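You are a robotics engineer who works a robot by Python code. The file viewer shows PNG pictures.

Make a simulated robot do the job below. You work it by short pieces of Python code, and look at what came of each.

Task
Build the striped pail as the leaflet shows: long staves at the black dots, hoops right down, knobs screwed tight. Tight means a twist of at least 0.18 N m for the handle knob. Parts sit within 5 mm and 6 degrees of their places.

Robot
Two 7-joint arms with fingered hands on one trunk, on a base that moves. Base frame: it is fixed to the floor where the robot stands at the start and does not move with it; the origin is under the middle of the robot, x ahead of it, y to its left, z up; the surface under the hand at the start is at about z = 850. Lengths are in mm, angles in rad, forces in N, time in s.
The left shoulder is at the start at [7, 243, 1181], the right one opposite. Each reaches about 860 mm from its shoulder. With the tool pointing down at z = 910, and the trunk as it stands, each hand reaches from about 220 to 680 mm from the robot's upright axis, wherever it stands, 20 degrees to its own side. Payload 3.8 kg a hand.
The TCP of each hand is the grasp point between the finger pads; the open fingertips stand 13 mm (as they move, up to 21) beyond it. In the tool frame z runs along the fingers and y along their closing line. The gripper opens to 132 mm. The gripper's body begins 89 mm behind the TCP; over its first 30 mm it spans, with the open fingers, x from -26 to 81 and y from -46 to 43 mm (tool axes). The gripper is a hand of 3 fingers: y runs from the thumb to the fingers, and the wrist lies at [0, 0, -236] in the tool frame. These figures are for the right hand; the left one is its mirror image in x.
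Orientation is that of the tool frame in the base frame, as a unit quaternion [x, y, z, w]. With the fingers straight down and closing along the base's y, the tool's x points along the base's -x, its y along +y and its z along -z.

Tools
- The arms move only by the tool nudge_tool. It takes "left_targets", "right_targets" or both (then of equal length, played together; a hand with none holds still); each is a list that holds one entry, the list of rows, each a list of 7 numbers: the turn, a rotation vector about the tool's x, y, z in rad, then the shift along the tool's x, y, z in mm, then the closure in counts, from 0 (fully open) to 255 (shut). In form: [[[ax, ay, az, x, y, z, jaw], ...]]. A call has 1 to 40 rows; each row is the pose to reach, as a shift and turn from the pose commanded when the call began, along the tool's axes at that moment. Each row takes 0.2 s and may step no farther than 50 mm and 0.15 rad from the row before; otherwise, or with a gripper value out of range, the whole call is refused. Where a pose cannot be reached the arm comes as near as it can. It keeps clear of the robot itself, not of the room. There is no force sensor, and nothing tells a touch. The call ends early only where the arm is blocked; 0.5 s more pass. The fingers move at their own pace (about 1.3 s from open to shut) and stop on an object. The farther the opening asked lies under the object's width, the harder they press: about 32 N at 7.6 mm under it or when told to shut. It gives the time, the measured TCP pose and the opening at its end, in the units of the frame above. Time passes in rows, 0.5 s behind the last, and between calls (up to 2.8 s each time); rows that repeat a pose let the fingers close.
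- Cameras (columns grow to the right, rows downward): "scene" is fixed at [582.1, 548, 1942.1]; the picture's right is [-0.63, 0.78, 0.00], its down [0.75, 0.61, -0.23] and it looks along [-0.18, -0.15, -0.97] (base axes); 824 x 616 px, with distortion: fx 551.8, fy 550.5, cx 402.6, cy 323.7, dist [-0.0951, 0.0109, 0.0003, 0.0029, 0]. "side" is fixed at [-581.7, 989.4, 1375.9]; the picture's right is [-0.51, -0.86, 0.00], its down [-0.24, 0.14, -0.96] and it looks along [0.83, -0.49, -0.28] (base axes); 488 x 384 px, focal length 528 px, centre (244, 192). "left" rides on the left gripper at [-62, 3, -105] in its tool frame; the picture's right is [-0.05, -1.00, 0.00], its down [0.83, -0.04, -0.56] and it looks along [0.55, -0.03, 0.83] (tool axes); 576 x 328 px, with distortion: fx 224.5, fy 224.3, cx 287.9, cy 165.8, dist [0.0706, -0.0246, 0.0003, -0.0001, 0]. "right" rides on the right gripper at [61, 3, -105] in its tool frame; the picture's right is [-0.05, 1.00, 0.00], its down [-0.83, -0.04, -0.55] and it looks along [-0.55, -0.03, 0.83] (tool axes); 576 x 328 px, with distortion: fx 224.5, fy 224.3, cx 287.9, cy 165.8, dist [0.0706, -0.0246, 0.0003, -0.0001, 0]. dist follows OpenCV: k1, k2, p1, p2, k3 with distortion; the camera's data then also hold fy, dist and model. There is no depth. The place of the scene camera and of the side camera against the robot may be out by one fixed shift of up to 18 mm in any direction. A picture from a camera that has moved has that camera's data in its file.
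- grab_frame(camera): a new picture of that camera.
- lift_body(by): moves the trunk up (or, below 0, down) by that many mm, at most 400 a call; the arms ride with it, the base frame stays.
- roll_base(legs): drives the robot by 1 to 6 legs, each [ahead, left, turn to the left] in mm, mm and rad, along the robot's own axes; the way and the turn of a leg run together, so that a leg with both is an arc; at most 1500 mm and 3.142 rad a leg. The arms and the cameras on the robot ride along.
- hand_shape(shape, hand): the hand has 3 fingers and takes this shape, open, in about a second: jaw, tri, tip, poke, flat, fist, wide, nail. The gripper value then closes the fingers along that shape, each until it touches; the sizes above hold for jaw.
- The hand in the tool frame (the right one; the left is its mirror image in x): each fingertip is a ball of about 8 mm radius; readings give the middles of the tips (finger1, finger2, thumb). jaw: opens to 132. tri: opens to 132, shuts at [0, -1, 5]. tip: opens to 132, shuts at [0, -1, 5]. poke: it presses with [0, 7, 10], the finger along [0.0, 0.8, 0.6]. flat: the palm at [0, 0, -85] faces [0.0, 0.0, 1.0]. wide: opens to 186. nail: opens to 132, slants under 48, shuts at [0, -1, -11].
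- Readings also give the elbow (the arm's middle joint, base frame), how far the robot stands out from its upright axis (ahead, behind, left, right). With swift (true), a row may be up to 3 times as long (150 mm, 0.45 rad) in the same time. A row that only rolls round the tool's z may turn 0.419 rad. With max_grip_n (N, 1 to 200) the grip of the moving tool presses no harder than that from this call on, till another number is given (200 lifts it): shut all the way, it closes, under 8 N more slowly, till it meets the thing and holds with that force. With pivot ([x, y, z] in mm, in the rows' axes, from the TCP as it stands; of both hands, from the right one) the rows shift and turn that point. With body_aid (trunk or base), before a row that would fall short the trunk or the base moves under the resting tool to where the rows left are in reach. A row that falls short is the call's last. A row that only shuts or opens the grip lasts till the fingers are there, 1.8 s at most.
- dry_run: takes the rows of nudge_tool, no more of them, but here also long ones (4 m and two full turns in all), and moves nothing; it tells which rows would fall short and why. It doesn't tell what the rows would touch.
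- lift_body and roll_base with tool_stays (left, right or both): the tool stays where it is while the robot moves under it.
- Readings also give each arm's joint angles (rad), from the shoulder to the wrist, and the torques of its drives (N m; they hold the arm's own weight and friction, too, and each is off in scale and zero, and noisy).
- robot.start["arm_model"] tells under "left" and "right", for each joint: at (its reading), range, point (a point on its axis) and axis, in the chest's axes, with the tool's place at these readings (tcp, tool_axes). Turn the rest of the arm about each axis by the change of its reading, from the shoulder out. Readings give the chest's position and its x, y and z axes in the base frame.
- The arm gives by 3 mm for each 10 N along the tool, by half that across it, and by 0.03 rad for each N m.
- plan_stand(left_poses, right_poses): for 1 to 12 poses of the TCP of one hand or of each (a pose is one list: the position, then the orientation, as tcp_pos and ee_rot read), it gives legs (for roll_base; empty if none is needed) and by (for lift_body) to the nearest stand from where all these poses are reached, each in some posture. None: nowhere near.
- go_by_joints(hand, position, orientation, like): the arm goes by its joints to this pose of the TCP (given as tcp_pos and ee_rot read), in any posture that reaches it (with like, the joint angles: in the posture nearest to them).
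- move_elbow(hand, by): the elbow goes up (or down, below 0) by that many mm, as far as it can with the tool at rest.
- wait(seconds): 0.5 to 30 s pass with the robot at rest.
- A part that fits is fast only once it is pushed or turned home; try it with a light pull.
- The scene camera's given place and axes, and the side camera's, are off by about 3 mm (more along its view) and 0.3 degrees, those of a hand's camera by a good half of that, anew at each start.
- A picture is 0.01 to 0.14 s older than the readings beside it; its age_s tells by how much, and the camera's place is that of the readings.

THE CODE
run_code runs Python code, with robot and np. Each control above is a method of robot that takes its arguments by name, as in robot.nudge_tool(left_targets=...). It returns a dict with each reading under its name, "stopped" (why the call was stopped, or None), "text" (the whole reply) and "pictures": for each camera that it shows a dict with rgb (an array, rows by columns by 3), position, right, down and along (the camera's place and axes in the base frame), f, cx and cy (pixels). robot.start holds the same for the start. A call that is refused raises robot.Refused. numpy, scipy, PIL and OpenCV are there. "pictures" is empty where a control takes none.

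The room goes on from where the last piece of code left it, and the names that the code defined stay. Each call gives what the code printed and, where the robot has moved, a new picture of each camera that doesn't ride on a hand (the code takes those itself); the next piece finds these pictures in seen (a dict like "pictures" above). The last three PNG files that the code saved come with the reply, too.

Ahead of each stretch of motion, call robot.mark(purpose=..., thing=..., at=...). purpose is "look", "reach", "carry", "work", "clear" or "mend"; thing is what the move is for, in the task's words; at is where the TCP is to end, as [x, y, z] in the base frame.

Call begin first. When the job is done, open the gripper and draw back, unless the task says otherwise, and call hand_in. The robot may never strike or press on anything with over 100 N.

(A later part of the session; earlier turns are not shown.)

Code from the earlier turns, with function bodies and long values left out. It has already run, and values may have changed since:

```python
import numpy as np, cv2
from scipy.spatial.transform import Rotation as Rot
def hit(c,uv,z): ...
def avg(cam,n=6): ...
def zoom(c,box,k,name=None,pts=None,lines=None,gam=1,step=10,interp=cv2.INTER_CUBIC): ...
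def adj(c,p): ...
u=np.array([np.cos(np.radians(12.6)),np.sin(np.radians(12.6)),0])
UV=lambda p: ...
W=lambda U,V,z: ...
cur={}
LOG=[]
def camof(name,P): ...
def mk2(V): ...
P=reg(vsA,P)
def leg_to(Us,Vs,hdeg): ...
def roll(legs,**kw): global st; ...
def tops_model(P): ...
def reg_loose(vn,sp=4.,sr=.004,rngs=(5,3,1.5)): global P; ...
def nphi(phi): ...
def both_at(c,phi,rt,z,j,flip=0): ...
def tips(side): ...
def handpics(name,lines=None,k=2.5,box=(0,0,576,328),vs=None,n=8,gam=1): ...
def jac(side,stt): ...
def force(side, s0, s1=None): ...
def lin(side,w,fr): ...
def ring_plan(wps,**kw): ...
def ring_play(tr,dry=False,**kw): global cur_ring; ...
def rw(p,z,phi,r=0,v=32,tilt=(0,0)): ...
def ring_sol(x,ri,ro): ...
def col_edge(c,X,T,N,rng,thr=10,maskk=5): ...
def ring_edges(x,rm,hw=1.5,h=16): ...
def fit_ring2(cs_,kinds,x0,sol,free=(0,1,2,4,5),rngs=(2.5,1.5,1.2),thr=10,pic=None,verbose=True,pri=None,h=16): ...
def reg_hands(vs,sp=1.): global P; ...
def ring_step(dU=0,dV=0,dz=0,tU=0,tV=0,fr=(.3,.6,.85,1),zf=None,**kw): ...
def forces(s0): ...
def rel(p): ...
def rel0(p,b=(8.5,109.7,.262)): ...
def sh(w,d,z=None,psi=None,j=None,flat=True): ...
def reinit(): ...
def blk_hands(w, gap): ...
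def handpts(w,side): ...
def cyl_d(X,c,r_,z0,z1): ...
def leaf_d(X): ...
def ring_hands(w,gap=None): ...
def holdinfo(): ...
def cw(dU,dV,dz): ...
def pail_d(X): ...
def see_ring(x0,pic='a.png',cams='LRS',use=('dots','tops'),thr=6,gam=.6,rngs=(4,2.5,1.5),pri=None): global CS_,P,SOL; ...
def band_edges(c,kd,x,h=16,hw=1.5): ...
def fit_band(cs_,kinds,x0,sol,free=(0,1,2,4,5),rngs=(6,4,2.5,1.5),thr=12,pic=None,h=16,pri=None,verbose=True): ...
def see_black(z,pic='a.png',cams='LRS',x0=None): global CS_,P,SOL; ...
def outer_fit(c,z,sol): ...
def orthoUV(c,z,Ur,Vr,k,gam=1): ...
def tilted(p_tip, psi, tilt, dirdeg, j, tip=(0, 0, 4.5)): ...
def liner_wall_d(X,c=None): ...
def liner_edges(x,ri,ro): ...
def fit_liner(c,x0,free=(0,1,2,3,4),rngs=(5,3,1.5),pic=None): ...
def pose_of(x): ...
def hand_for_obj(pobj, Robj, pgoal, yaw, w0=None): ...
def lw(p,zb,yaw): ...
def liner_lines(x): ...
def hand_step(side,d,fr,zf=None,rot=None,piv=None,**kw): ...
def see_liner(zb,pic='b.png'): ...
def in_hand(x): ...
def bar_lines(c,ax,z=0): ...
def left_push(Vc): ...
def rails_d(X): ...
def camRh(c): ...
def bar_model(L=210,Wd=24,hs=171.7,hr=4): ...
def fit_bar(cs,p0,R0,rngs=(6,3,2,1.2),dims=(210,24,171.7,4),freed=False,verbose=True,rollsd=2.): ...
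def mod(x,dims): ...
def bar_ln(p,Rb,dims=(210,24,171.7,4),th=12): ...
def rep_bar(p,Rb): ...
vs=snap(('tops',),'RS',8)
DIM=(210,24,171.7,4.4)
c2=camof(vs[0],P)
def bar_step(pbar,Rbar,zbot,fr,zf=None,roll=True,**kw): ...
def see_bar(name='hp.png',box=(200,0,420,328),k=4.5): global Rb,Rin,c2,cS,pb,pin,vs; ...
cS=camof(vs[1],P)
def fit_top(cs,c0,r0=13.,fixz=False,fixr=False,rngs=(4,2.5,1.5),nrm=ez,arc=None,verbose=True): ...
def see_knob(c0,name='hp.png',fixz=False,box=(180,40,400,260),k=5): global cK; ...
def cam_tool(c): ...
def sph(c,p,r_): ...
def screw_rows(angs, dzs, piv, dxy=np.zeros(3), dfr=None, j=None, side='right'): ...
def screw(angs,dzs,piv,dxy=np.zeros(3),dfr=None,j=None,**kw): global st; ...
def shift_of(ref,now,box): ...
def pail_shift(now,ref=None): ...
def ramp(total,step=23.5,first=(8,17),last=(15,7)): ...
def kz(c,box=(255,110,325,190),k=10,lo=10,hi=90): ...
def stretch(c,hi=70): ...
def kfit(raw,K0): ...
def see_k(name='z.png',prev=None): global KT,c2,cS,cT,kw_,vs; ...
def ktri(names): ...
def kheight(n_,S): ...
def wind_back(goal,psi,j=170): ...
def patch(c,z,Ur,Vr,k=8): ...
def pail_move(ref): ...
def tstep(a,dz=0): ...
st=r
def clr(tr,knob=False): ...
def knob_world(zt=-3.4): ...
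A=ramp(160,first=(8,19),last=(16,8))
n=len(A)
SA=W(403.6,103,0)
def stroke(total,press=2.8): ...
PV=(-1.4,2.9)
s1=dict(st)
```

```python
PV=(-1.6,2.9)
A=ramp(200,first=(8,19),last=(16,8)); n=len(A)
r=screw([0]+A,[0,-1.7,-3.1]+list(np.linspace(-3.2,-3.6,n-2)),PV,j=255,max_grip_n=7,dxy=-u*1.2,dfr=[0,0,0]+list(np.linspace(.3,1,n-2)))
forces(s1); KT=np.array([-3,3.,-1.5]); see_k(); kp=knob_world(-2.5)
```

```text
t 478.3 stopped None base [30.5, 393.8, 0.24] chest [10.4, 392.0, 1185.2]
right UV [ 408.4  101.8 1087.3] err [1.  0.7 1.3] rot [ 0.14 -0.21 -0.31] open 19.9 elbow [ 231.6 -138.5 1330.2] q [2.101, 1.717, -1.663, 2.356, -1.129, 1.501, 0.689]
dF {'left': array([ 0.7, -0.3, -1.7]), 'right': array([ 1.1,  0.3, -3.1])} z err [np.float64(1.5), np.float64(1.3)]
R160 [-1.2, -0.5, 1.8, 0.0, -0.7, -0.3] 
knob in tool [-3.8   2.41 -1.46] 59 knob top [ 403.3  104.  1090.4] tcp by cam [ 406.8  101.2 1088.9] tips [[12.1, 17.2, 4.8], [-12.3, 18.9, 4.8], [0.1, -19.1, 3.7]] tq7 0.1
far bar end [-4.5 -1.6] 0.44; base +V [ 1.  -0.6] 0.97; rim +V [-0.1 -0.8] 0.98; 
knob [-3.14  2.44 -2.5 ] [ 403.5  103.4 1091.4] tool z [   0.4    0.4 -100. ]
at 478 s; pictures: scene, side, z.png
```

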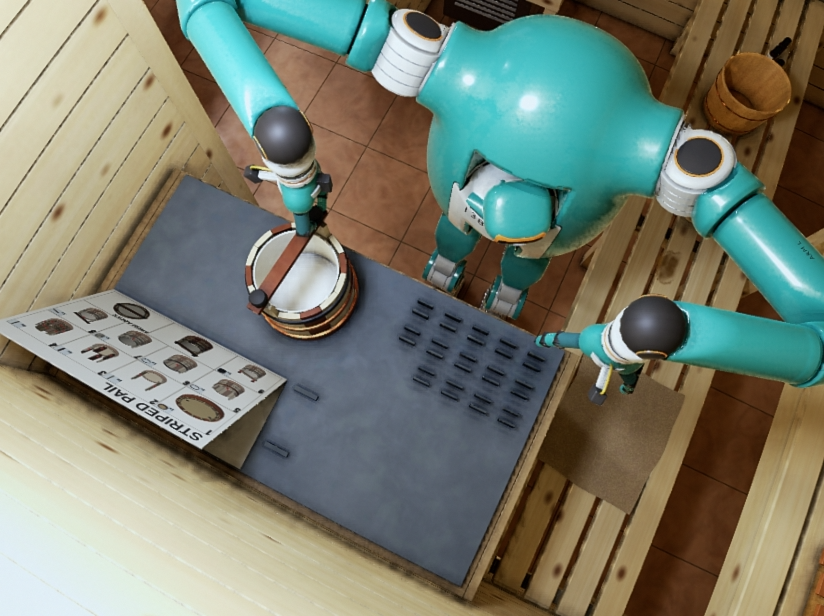

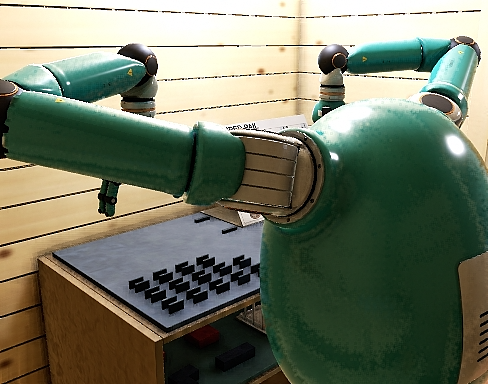

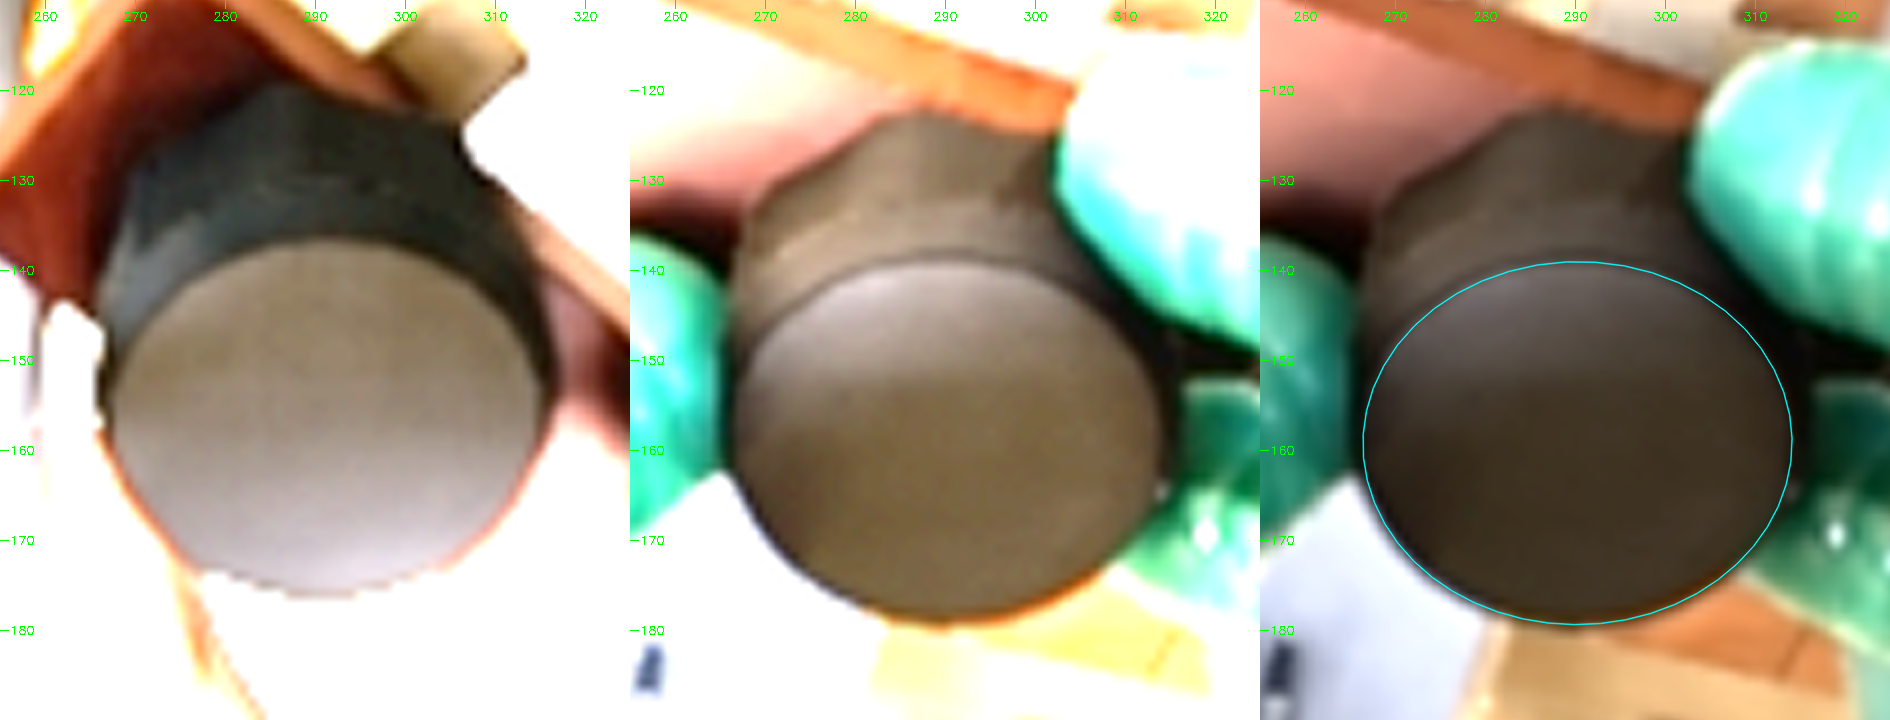

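```python
print(UV(cur['right'][:3]),cur['right'][3:],st['clock'])
PV=(-1.7,2.3)
A=ramp(124,first=(8,19),last=(16,8)); n=len(A)
r=screw(A,list(np.linspace(0,-.35,n)),PV,dxy=-u*.6,dfr=list(np.linspace(.3,1,n)))
forces(s1); see_k(); kp=knob_world(-2.5)
```

```text
[ 407.3  101.3 1086. ] [122.   0.   0. 255.] 478.3
t 480.2 stopped None base [30.5, 393.8, 0.24] chest [11.4, 393.6, 1184.3]
right UV [ 401.3  101.5 1086.5] err [-0.7  1.1  0.8] rot [ 0.22 -0.69 -0.52] open 19.9 elbow [ 223.6 -140.8 1332.2] q [2.166, 1.738, -1.714, 2.386, -1.131, 1.496, 2.868]
dF {'left': array([ 0.1, -0. , -0.5]), 'right': array([-1.9,  0.1, -3.4])} z err [np.float64(1.0), np.float64(0.8)]
R161 [-0.7, -0.6, 1.2, 0.5, -0.2, -0.1] 
knob in tool [-4.16  2.66 -1.64] 60 knob top [ 405.3  102.8 1089.9] tcp by cam [ 400.6  101.3 1088.2] tips [[12.1, 17.2, 4.8], [-12.3, 18.9, 4.8], [0.3, -18.5, 4.2]] tq7 0.22
far bar end [nan nan] 0; base +V [ 1.  -0.6] 0.97; rim +V [-0.4 -0.7] 0.98; 
knob [-3.61  2.67 -2.5 ] [ 404.8  103.  1090.7] tool z [   1.4    0.  -100. ]
at 480 s; pictures: scene, side, z.png
```

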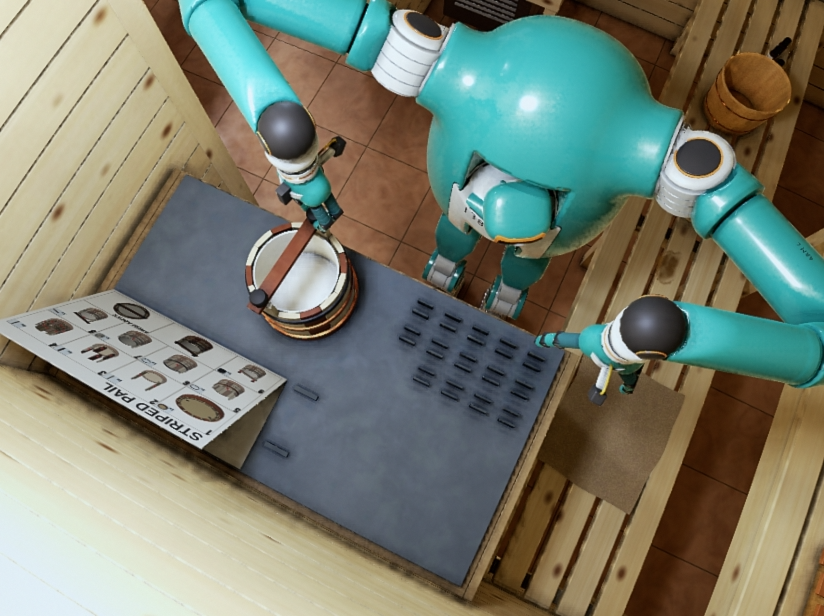

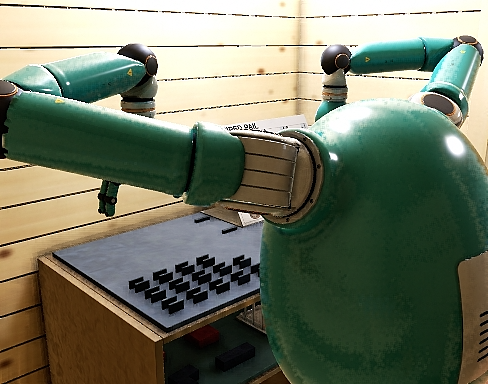

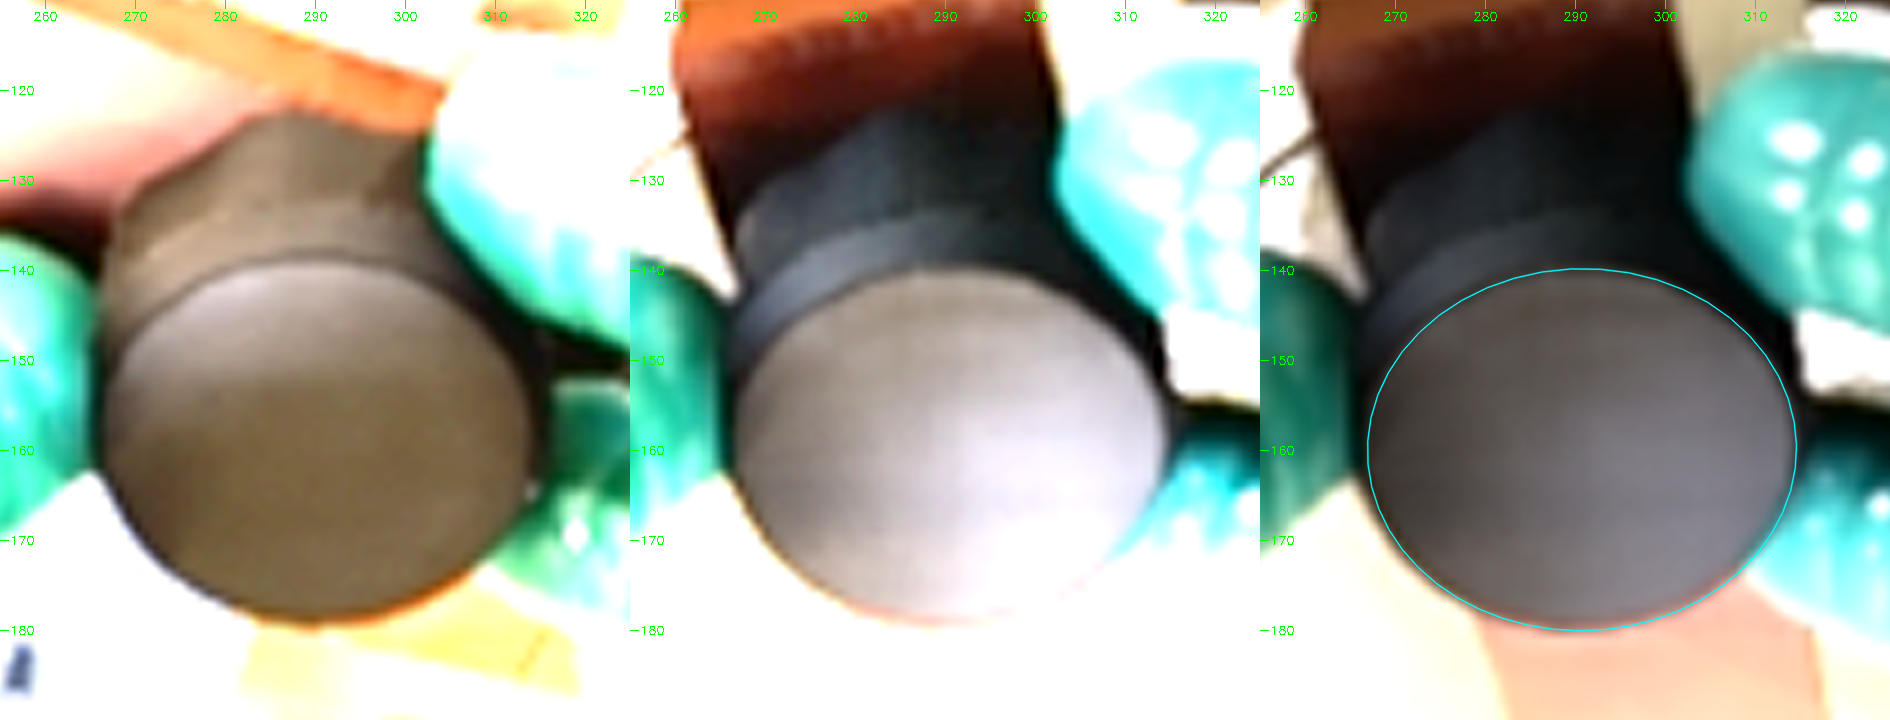

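```python
r=wind_back(W(401.7,101.2,1088.7),322)
KT=np.array([-2.8,2.,-1]); see_k(); print(kheight(vs[0],SA)); s1=dict(st)
PV=(-1.6,2.6)
A=ramp(112,first=(8,19),last=(12,)); n=len(A)
r=screw([0]+A,[0,-1.7,-3.1]+list(np.linspace(-3.2,-3.4,n-2)),PV,j=255,max_grip_n=7,dxy=-u*.8,dfr=[0,0,0]+list(np.linspace(.3,1,n-2)))
forces(s1); KT=np.array([-3,3.,-1.5]); see_k(); kp=knob_world(-2.5)
```

```text
t 484.9 stopped None base [30.5, 393.8, 0.24] chest [10.7, 392.3, 1185.0]
right UV [ 402.6  101.5 1089.7] err [0.9 0.5 1. ] rot [ 0.14 -0.29  0.3 ] open 42.7 elbow [ 228.5 -144.  1320.2] q [1.957, 1.731, -1.48, 2.374, -1.119, 1.536, -2.787]
R162 [-1.4, 1.1, 1.7, -1.1, 0.7, 0.4] 
knob in tool [-3.57  2.82  0.6 ] 68 knob top [ 405.2  102.6 1090.3] tcp by cam [ 400.8  103.6 1090.8] tips [[12.2, 29.6, 5.1], [-12.3, 30.0, 5.6], [0.6, -30.3, 4.6]] tq7 0.11
far bar end [-1.  -1.5] 0.24; base +V [ 0.9 -0.7] 0.97; rim +V [-0.5 -0.9] 0.97; 
(1092.4, 1.0)
t 487.6 stopped None base [30.5, 393.8, 0.24] chest [9.4, 393.3, 1186.1]
right UV [ 404.7  105.5 1086.6] err [-0.2  0.9  1.3] rot [ 0.12 -0.44 -0.2 ] open 20.8 elbow [ 229.5 -142.9 1329.1] q [2.053, 1.714, -1.6, 2.372, -1.129, 1.506, -0.822]
dF {'left': array([ 0.2, -0.3, -0. ]), 'right': array([ 0.2,  0.6, -7.4])} z err [np.float64(0.2), np.float64(1.3)]
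R163 [1.2, 1.7, 1.2, 0.6, -0.1, 0.1] 
knob in tool [-1.94  3.13 -2.96] 52 knob top [ 404.7  103.2 1091.3] tcp by cam [ 405.7  106.8 1088.3] tips [[12.0, 18.4, 5.4], [-11.6, 19.3, 5.4], [-0.2, -18.7, 3.6]] tq7 0.26
far bar end [15. -2.] 0.43; base +V [ 1.  -0.7] 0.97; rim +V [-0.3 -0.8] 0.98; 
knob [-2.24  3.13 -2.5 ] [ 404.5  103.2 1090.8] tool z [   0.9   -0.1 -100. ]
at 488 s; pictures: scene, side, z.png
```

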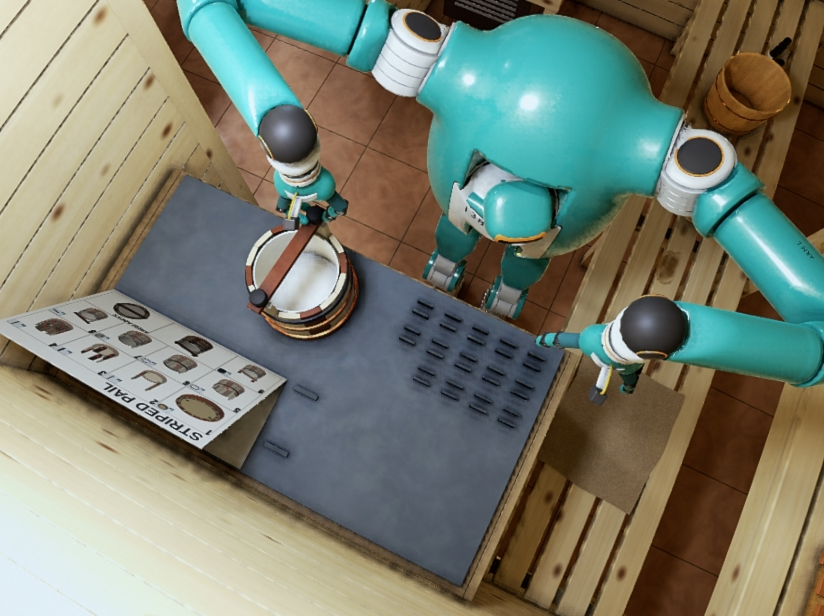

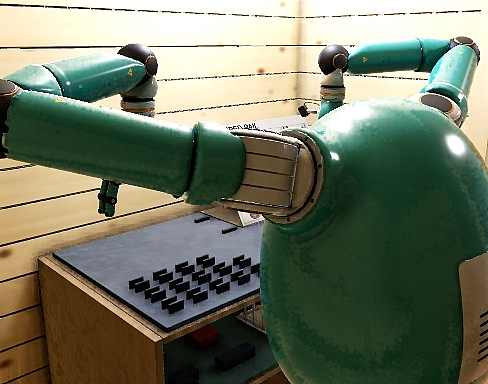

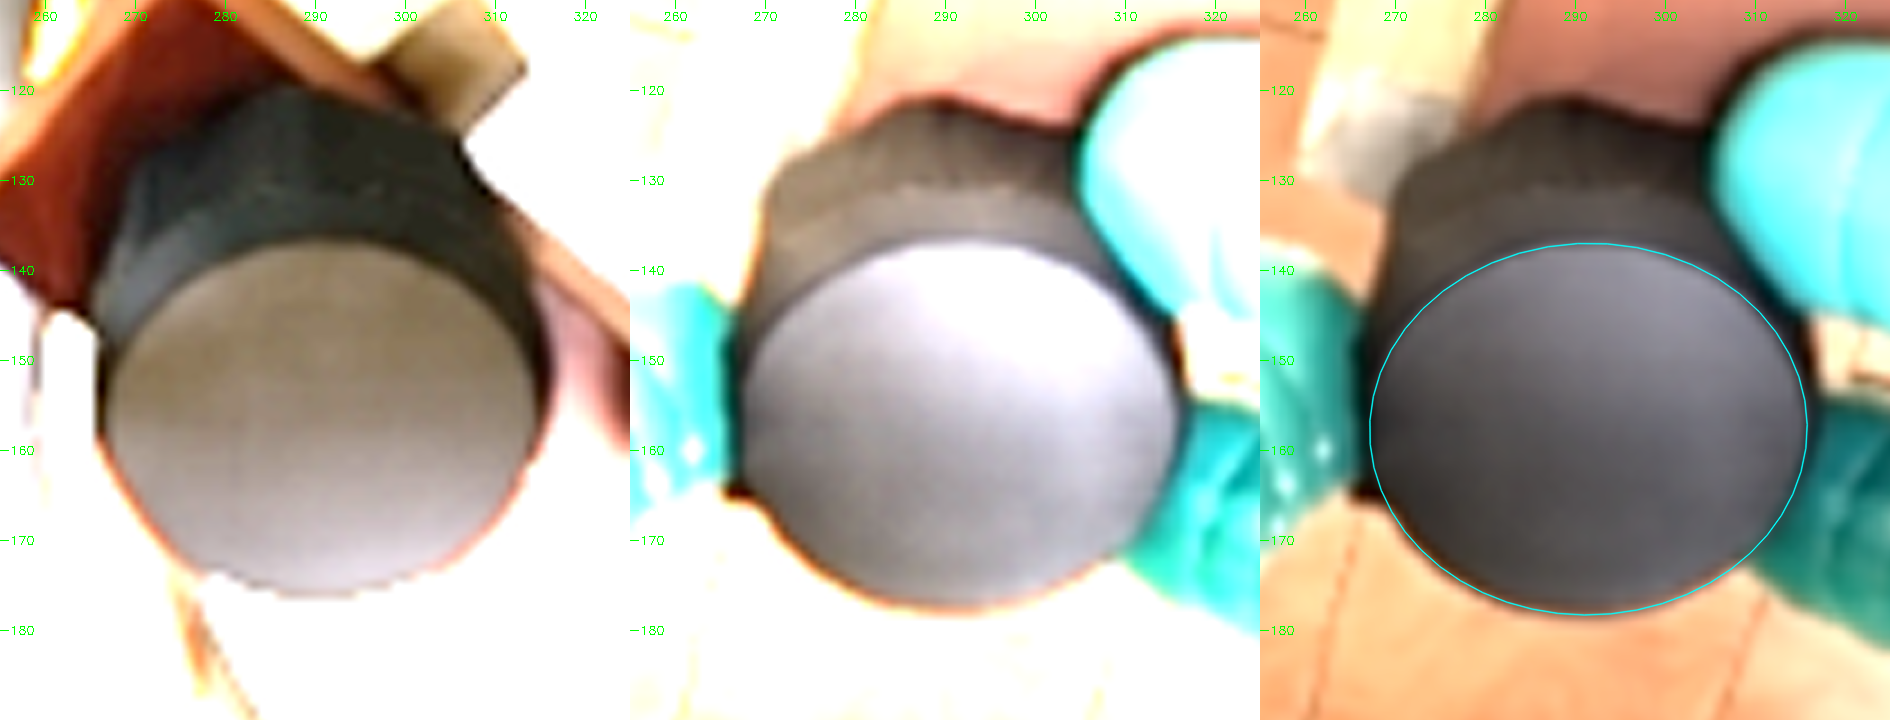

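```python
PV=(-.9,2.7)
r=screw([0],[0],PV,j=255,max_grip_n=20); print(r['right_joint torques'][6])
cSref=adj(avg('scene',2),np.array([P['cS%d'%i] for i in range(6)]))
def pail_move(ref):
    now=avg('scene',2); out=[]
    for box,z in(((243,283,275,318),1075.),((325,305,362,340),890.),((280,305,325,340),970.)):
        d,cc=shift_of(ref,now,box); c0=np.array([(box[0]+box[2])/2,(box[1]+box[3])/2]); out.append(UV(hit(ref,c0+d,z)-hit(ref,c0,z))[:2])
    return np.array(out)
for i in range(8):
    tq,m=tstep(20)
    if abs(tq-.17)>.14 or not(np.abs(m[1:]).max()<2.) or not(np.abs(m[0]).max()<4): break
see_k()
```

```text
t 488.2 stopped None base [30.5, 393.8, 0.24] chest [9.6, 393.1, 1186.1]
right UV [ 404.7  105.3 1086.3] err [-0.1  0.7  1. ] rot [ 0.12 -0.44 -0.2 ] open 20.8 elbow [ 229.5 -142.9 1329.1] q [2.051, 1.714, -1.6, 2.374, -1.131, 1.506, -0.82]
0.19
psi 190.0 tq7 0.25 lag -0.24 F [ 0.1  0.2 -6.4] moves [[-0.1, 0.1], [0.0, 0.0], [-0.0, 0.0]] [[11.9, 17.5, 3.3], [-11.6, 18.5, 4.0], [-0.1, -17.9, 4.3]] None
psi 170.0 tq7 0.3 lag 0.02 F [ 0.6 -0.1 -3. ] moves [[-0.2, -0.6], [0.0, -0.1], [0.0, -0.2]] [[11.9, 17.5, 3.3], [-11.6, 18.5, 4.0], [-0.1, -17.9, 4.3]] None
psi 150.0 tq7 0.32 lag 0.09 F [ 1.5  0.8 -4.2] moves [[-0.2, -0.2], [0.1, -0.0], [0.1, -0.1]] [[11.9, 17.5, 3.3], [-11.6, 18.5, 4.0], [-0.1, -17.9, 4.3]] None
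R164 [0.2, -0.0, 2.0, 0.0, -0.8, -0.1] 
knob in tool [-3.15  2.5  -2.5 ] 40 knob top [ 403.3  103.7 1090.9] tcp by cam [ 407.3  103.5 1088.4] tips [[11.9, 17.5, 3.3], [-11.6, 18.5, 4.0], [-0.1, -17.9, 4.3]] tq7 0.32
far bar end [-7.5 -0.1] 0.53; base +V [ 1.  -0.6] 0.96; rim +V [-0.4 -0.9] 0.97;
at 490 s; pictures: scene, side, z.png
```

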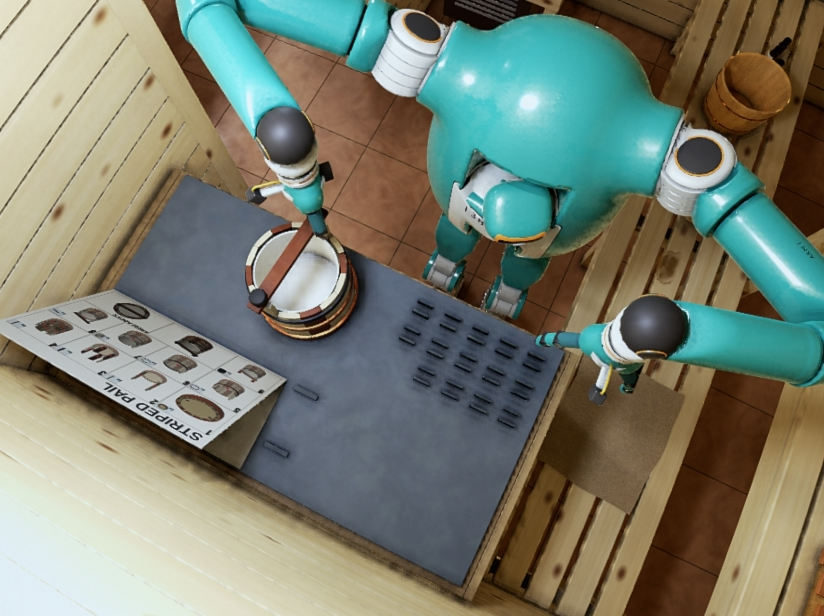

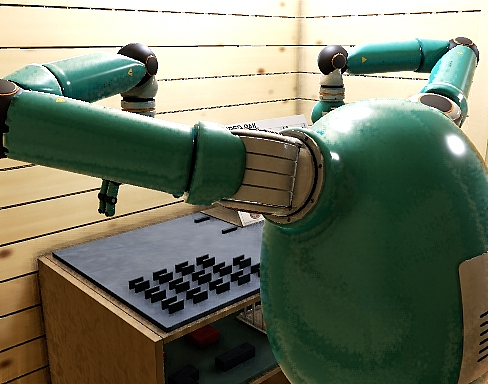

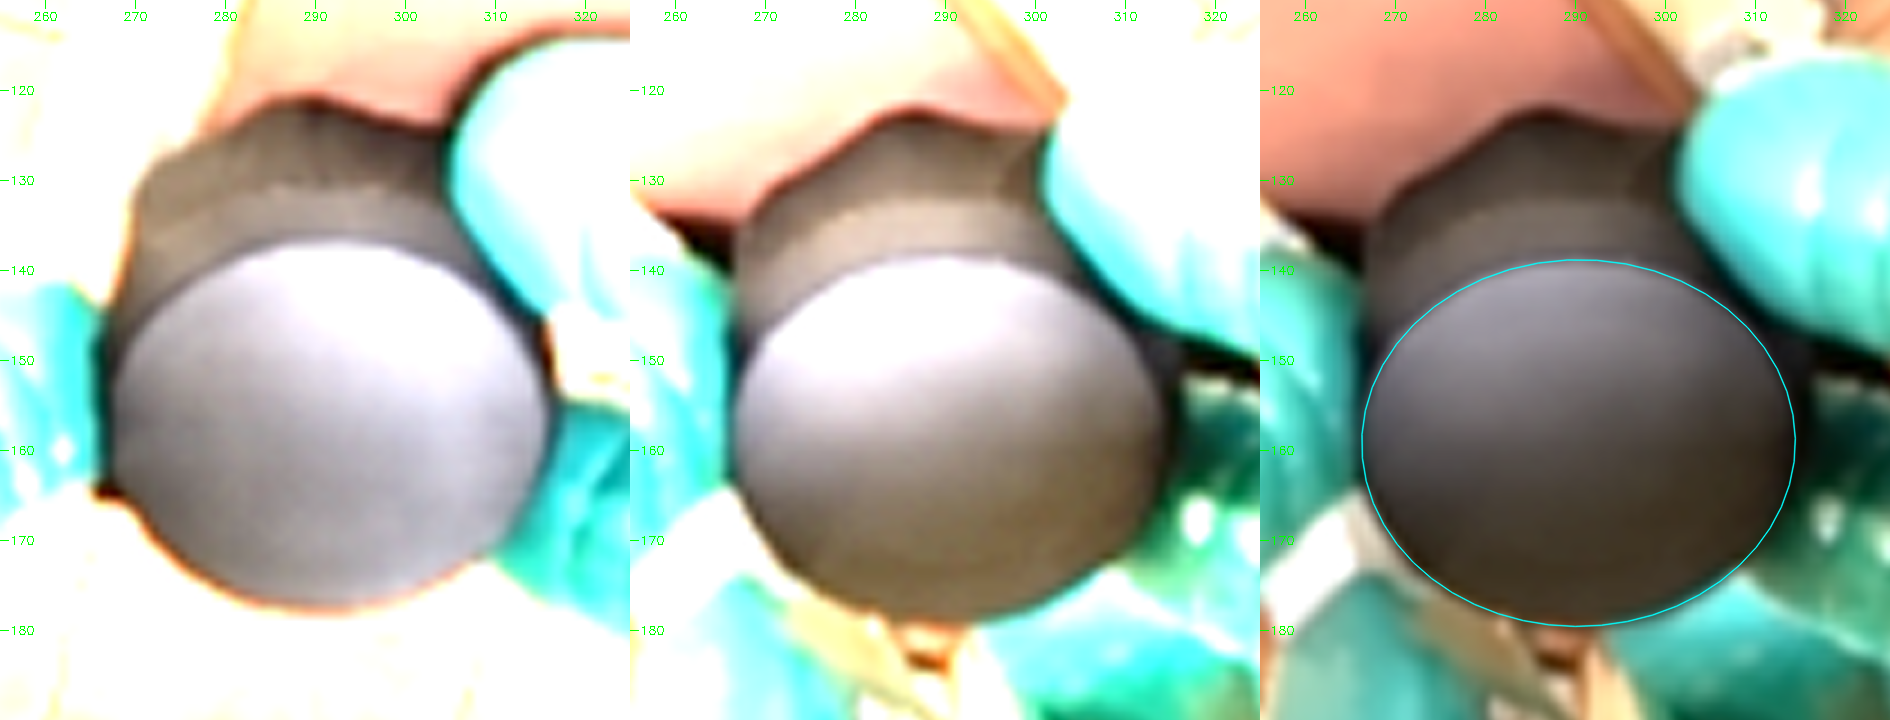

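```python
for i in range(6):
    tq,m=tstep(12,-.5 if i==0 else 0)
    if tq>.43 or not(np.abs(m[1:]).max()<2.) or not(np.abs(m[0]).max()<4.5): break
T=[tq]
for i in range(2):
    r=robot.wait(seconds=.5); T.append(r['right_joint torques'][6])
st=r; print(T,np.mean(T)); see_k()
```

```text
psi 138.0 tq7 0.38 lag 0.16 F [ 2.5  0.8 -5.8] moves [[-0.2, -0.3], [0.1, -0.1], [0.1, -0.1]] [[12.2, 15.9, 4.2], [-11.7, 19.6, 4.6], [-0.1, -17.9, 4.3]] None
psi 126.0 tq7 0.4 lag 0.15 F [ 2.7  0.2 -6.9] moves [[-0.2, -0.0], [0.3, -0.1], [0.2, -0.1]] [[12.2, 15.9, 4.2], [-11.7, 19.6, 4.6], [-0.2, -17.1, 4.4]] None
psi 114.0 tq7 0.44 lag 0.24 F [ 3.6  0.9 -3.8] moves [[-0.1, 0.1], [0.3, 0.1], [0.3, 0.1]] [[12.4, 14.6, 4.3], [-11.7, 19.6, 4.6], [-0.2, -17.1, 4.4]] None
[0.44, 0.45, 0.41] 0.43333333333333335
R165 [-0.6, 0.5, 2.0, 0.4, -0.5, 0.2] 
knob in tool [-5.85  2.64 -0.89] 55 knob top [ 402.3  106.8 1088.3] tcp by cam [ 406.   101.6 1087.4] tips [[12.4, 14.6, 4.3], [-11.7, 19.6, 4.6], [-0.2, -17.1, 4.4]] tq7 0.41
far bar end [ 7.4 -1.8] 0.52; base +V [ 1.1 -0.5] 0.97; rim +V [ 0.2 -0.5] 0.98;
at 494 s; pictures: scene, side, z.png
```

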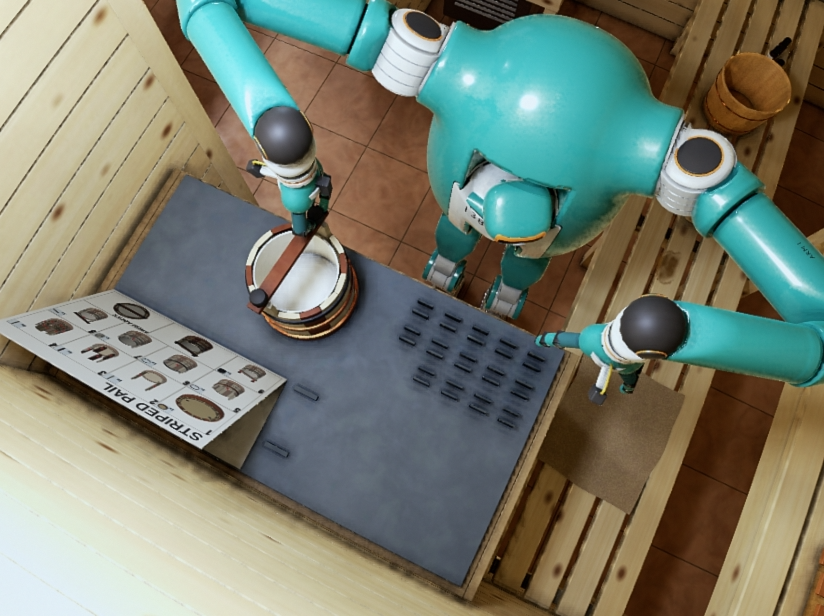

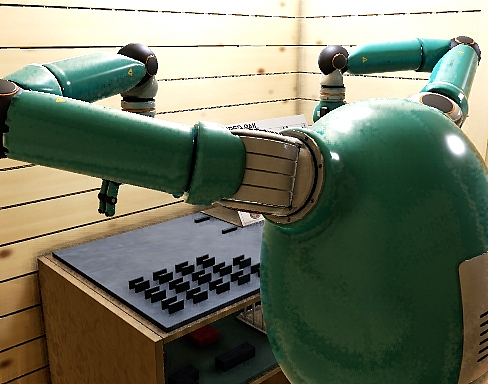

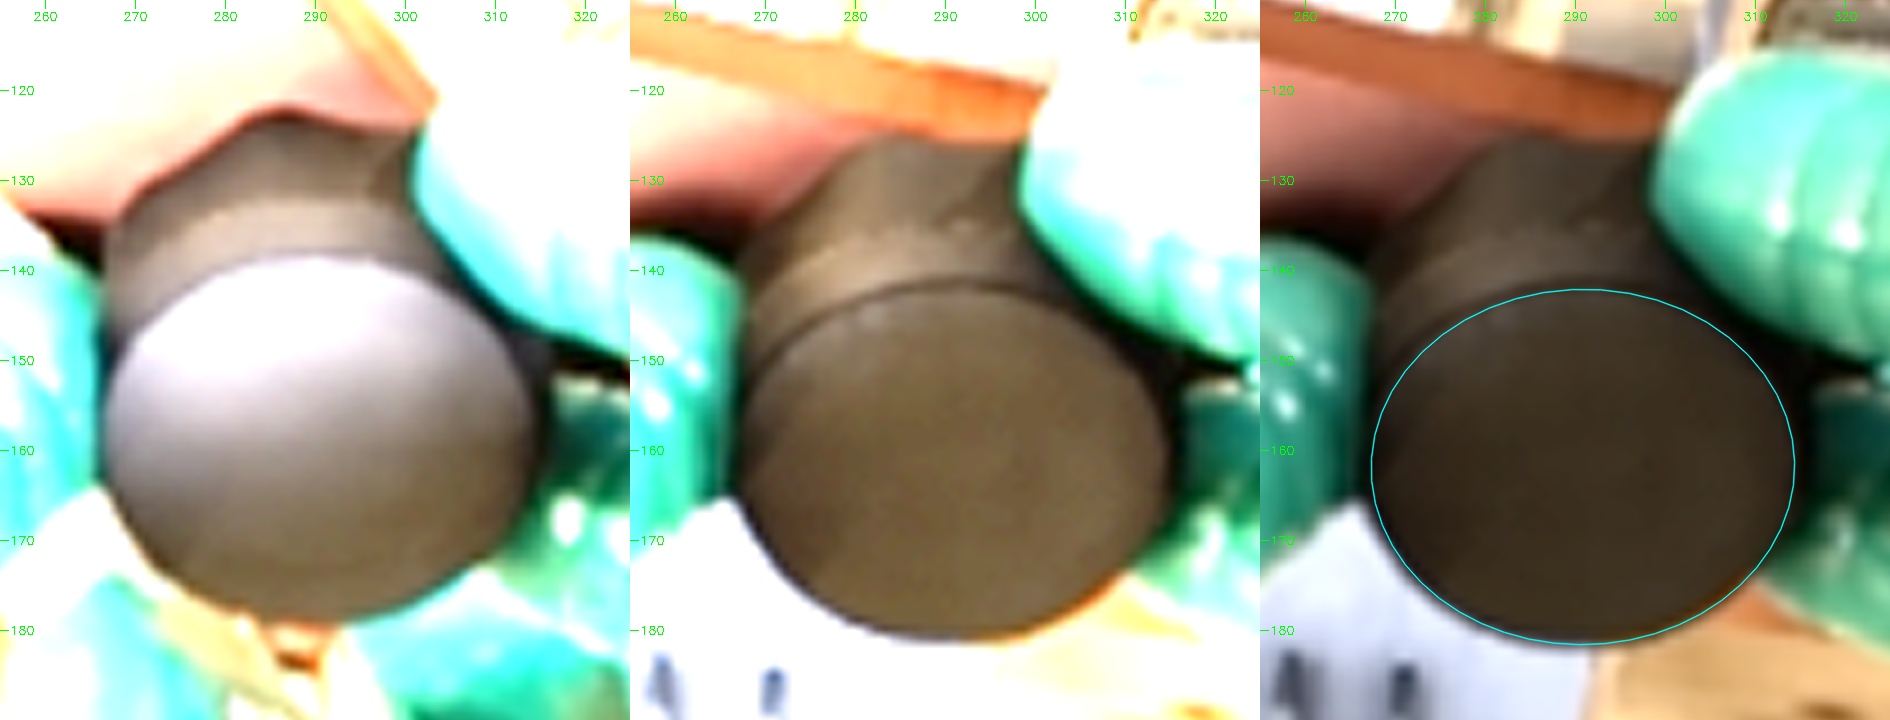

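```python
zoom(c2,(180,40,440,220),6,'hp.png',step=20,gam=.7)
print([UV(t) for t in tips('right')], st['right_tcp_pos'], cur['right'])
cs_=[camof(n_,P) for n_ in('R163','R164','R165')]
pbb,Rbb=fit_bar(cs_+[cS],W(488.5,96,1072.2),Rot.from_euler('z',12.6-4.8,degrees=True),rngs=(2.5,1.5,1.2),dims=DIM); rep_bar(pbb,Rbb)
ktri(['R162','R163','R164','R165']); ktri(['R161','R163']); ktri(['R162','R164']); ktri(['R141','R143']); ktri(['R144','R145']); ktri(['R144','R147'])
cD=avg('side',4); zoom(cD,(300,50,380,130),10,'z.png',step=20);
```

```text
[array([ 394.7,   86.1, 1081.7]), array([ 385. ,  108.7, 1081.3]), array([ 423.3,  104.7, 1081.6])] [374.7, 187.4, 1086.0] [ 375.519  187.82  1084.8    114.       0.       0.     255.   ]
n [38, 17, 84, 107] med res 0.17 dims [210.   24.  171.7   4.4]
bar top centre [ 488.2   95.7 1073.7] dir -4.92 pitch 0.1 roll -2.41 holes(bottom) [array([ 573.7,   87.8, 1061.9]), array([ 402.6,  102.5, 1061.6])]
 in tool [ 21.63 -78.87  12.52] [ 0.282 -0.959  0.001] [-0.959 -0.282  0.042]
['R162', 'R163', 'R164', 'R165'] [ 404.5  103.1 1091.5] [array([-0.44, -0.1 ]), array([0.16, 0.57]), array([-0.78, -1.53]), array([0.49, 1.11])]
['R161', 'R163'] [ 404.6  103.1 1091. ] [array([ 0.16, -0.06]), array([0.16, 0.05])]
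['R162', 'R164'] [ 404.2  103.4 1092.3] [array([-0.65,  0.07]), array([-0.66, -0.04])]
['R141', 'R143'] [ 572.5   90.1 1091.8] [array([1.1 , 0.51]), array([ 1.11, -0.54])]
['R144', 'R145'] [ 571.9   89.  1091.3] [array([ 0.73, -0.33]), array([0.72, 0.29])]
['R144', 'R147'] [ 572.4   88.1 1090. ] [array([0.07, 0.01]), array([ 0.07, -0.02])]
at 494 s; pictures: hp.png, z.png
```

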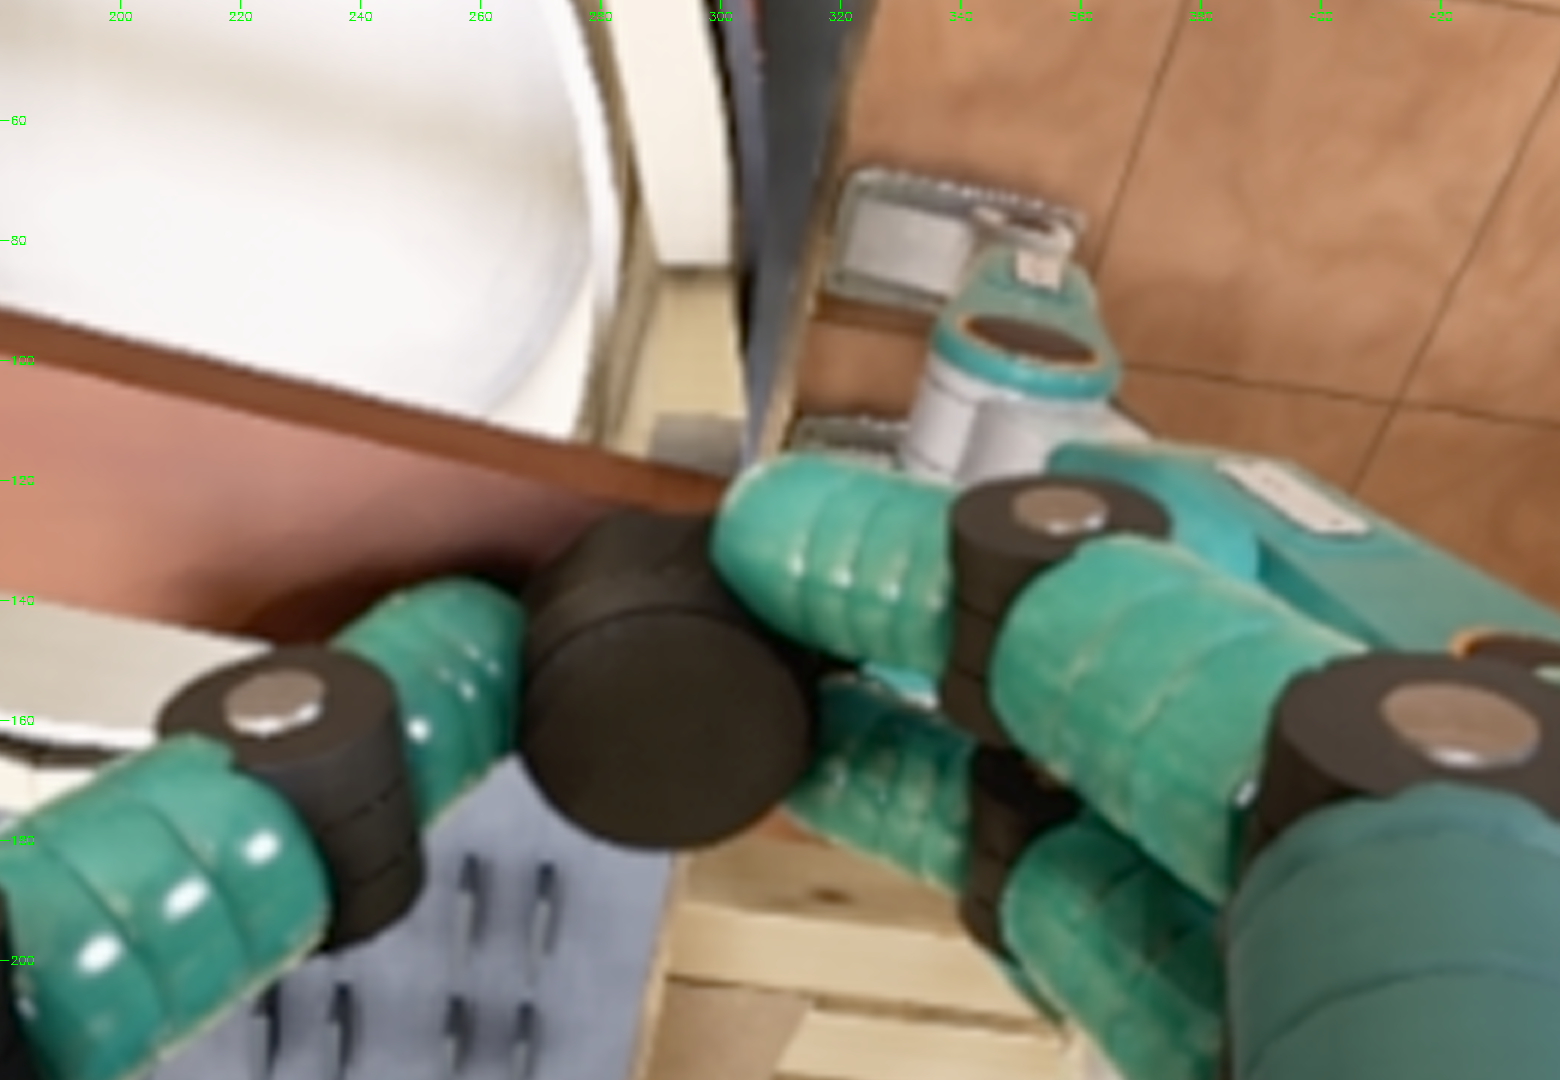

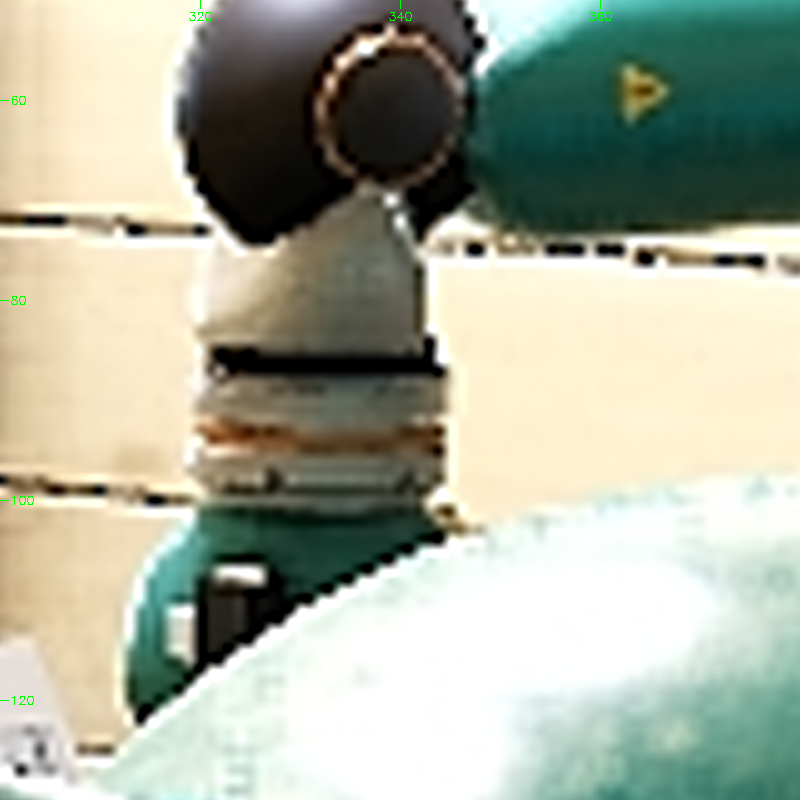

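```python
w150=[l[1]['right'] for l in LOG if l[0]>488 and abs(l[1]['right'][3]-150)<1][0]; print(UV(w150[:3]))
g=w150[:3].copy(); g[2]=1088.6
w0=cur['right']; A=[-8,-22,-32,-36]
rows,ws_,pv=screw_rows(A,[0]*4,PV); d=g-ws_[-1][:3]; dz=d[2]; d[2]=0; print(UV(d),dz)
r=screw([0]+A,[0,2.4,3.5,dz,dz],PV,j=170,dxy=d,dfr=[0,.3,.6,.9,1])
KT=np.array([-2.8,2.,0]); see_k(); s1=dict(st)
zoom(c2,(220,80,380,200),9,'hp.png',step=20,gam=.7);
```

```text
[ 407.1  103.1 1085.3]
[0. 0. 0.] 3.7999999999999545
t 496.0 stopped None base [30.5, 393.8, 0.24] chest [9.8, 393.0, 1186.1]
right UV [ 407.4  102.5 1087.8] err [ 0.4 -0.5 -0.8] rot [ 0.08 -0.14  0.2 ] open 44.2 elbow [ 230.8 -140.8 1327.2] q [2.087, 1.714, -1.644, 2.356, -1.124, 1.504, 0.199]
R166 [-0.0, -0.2, 2.1, -0.2, -0.9, -0.2] 
knob in tool [-4.67  2.82 -0.61] 49 knob top [ 402.4  104.3 1090.9] tcp by cam [ 407.8  103.2 1090.3] tips [[12.5, 29.8, 5.0], [-12.3, 30.6, 5.1], [-0.5, -31.6, 3.9]] tq7 0.2
far bar end [-8.6 -0.1] 0.51; base +V [ 1.1 -0.9] 0.95; rim +V [-0.6 -1.2] 0.96;
at 496 s; pictures: scene, side, z.png, hp.png
```

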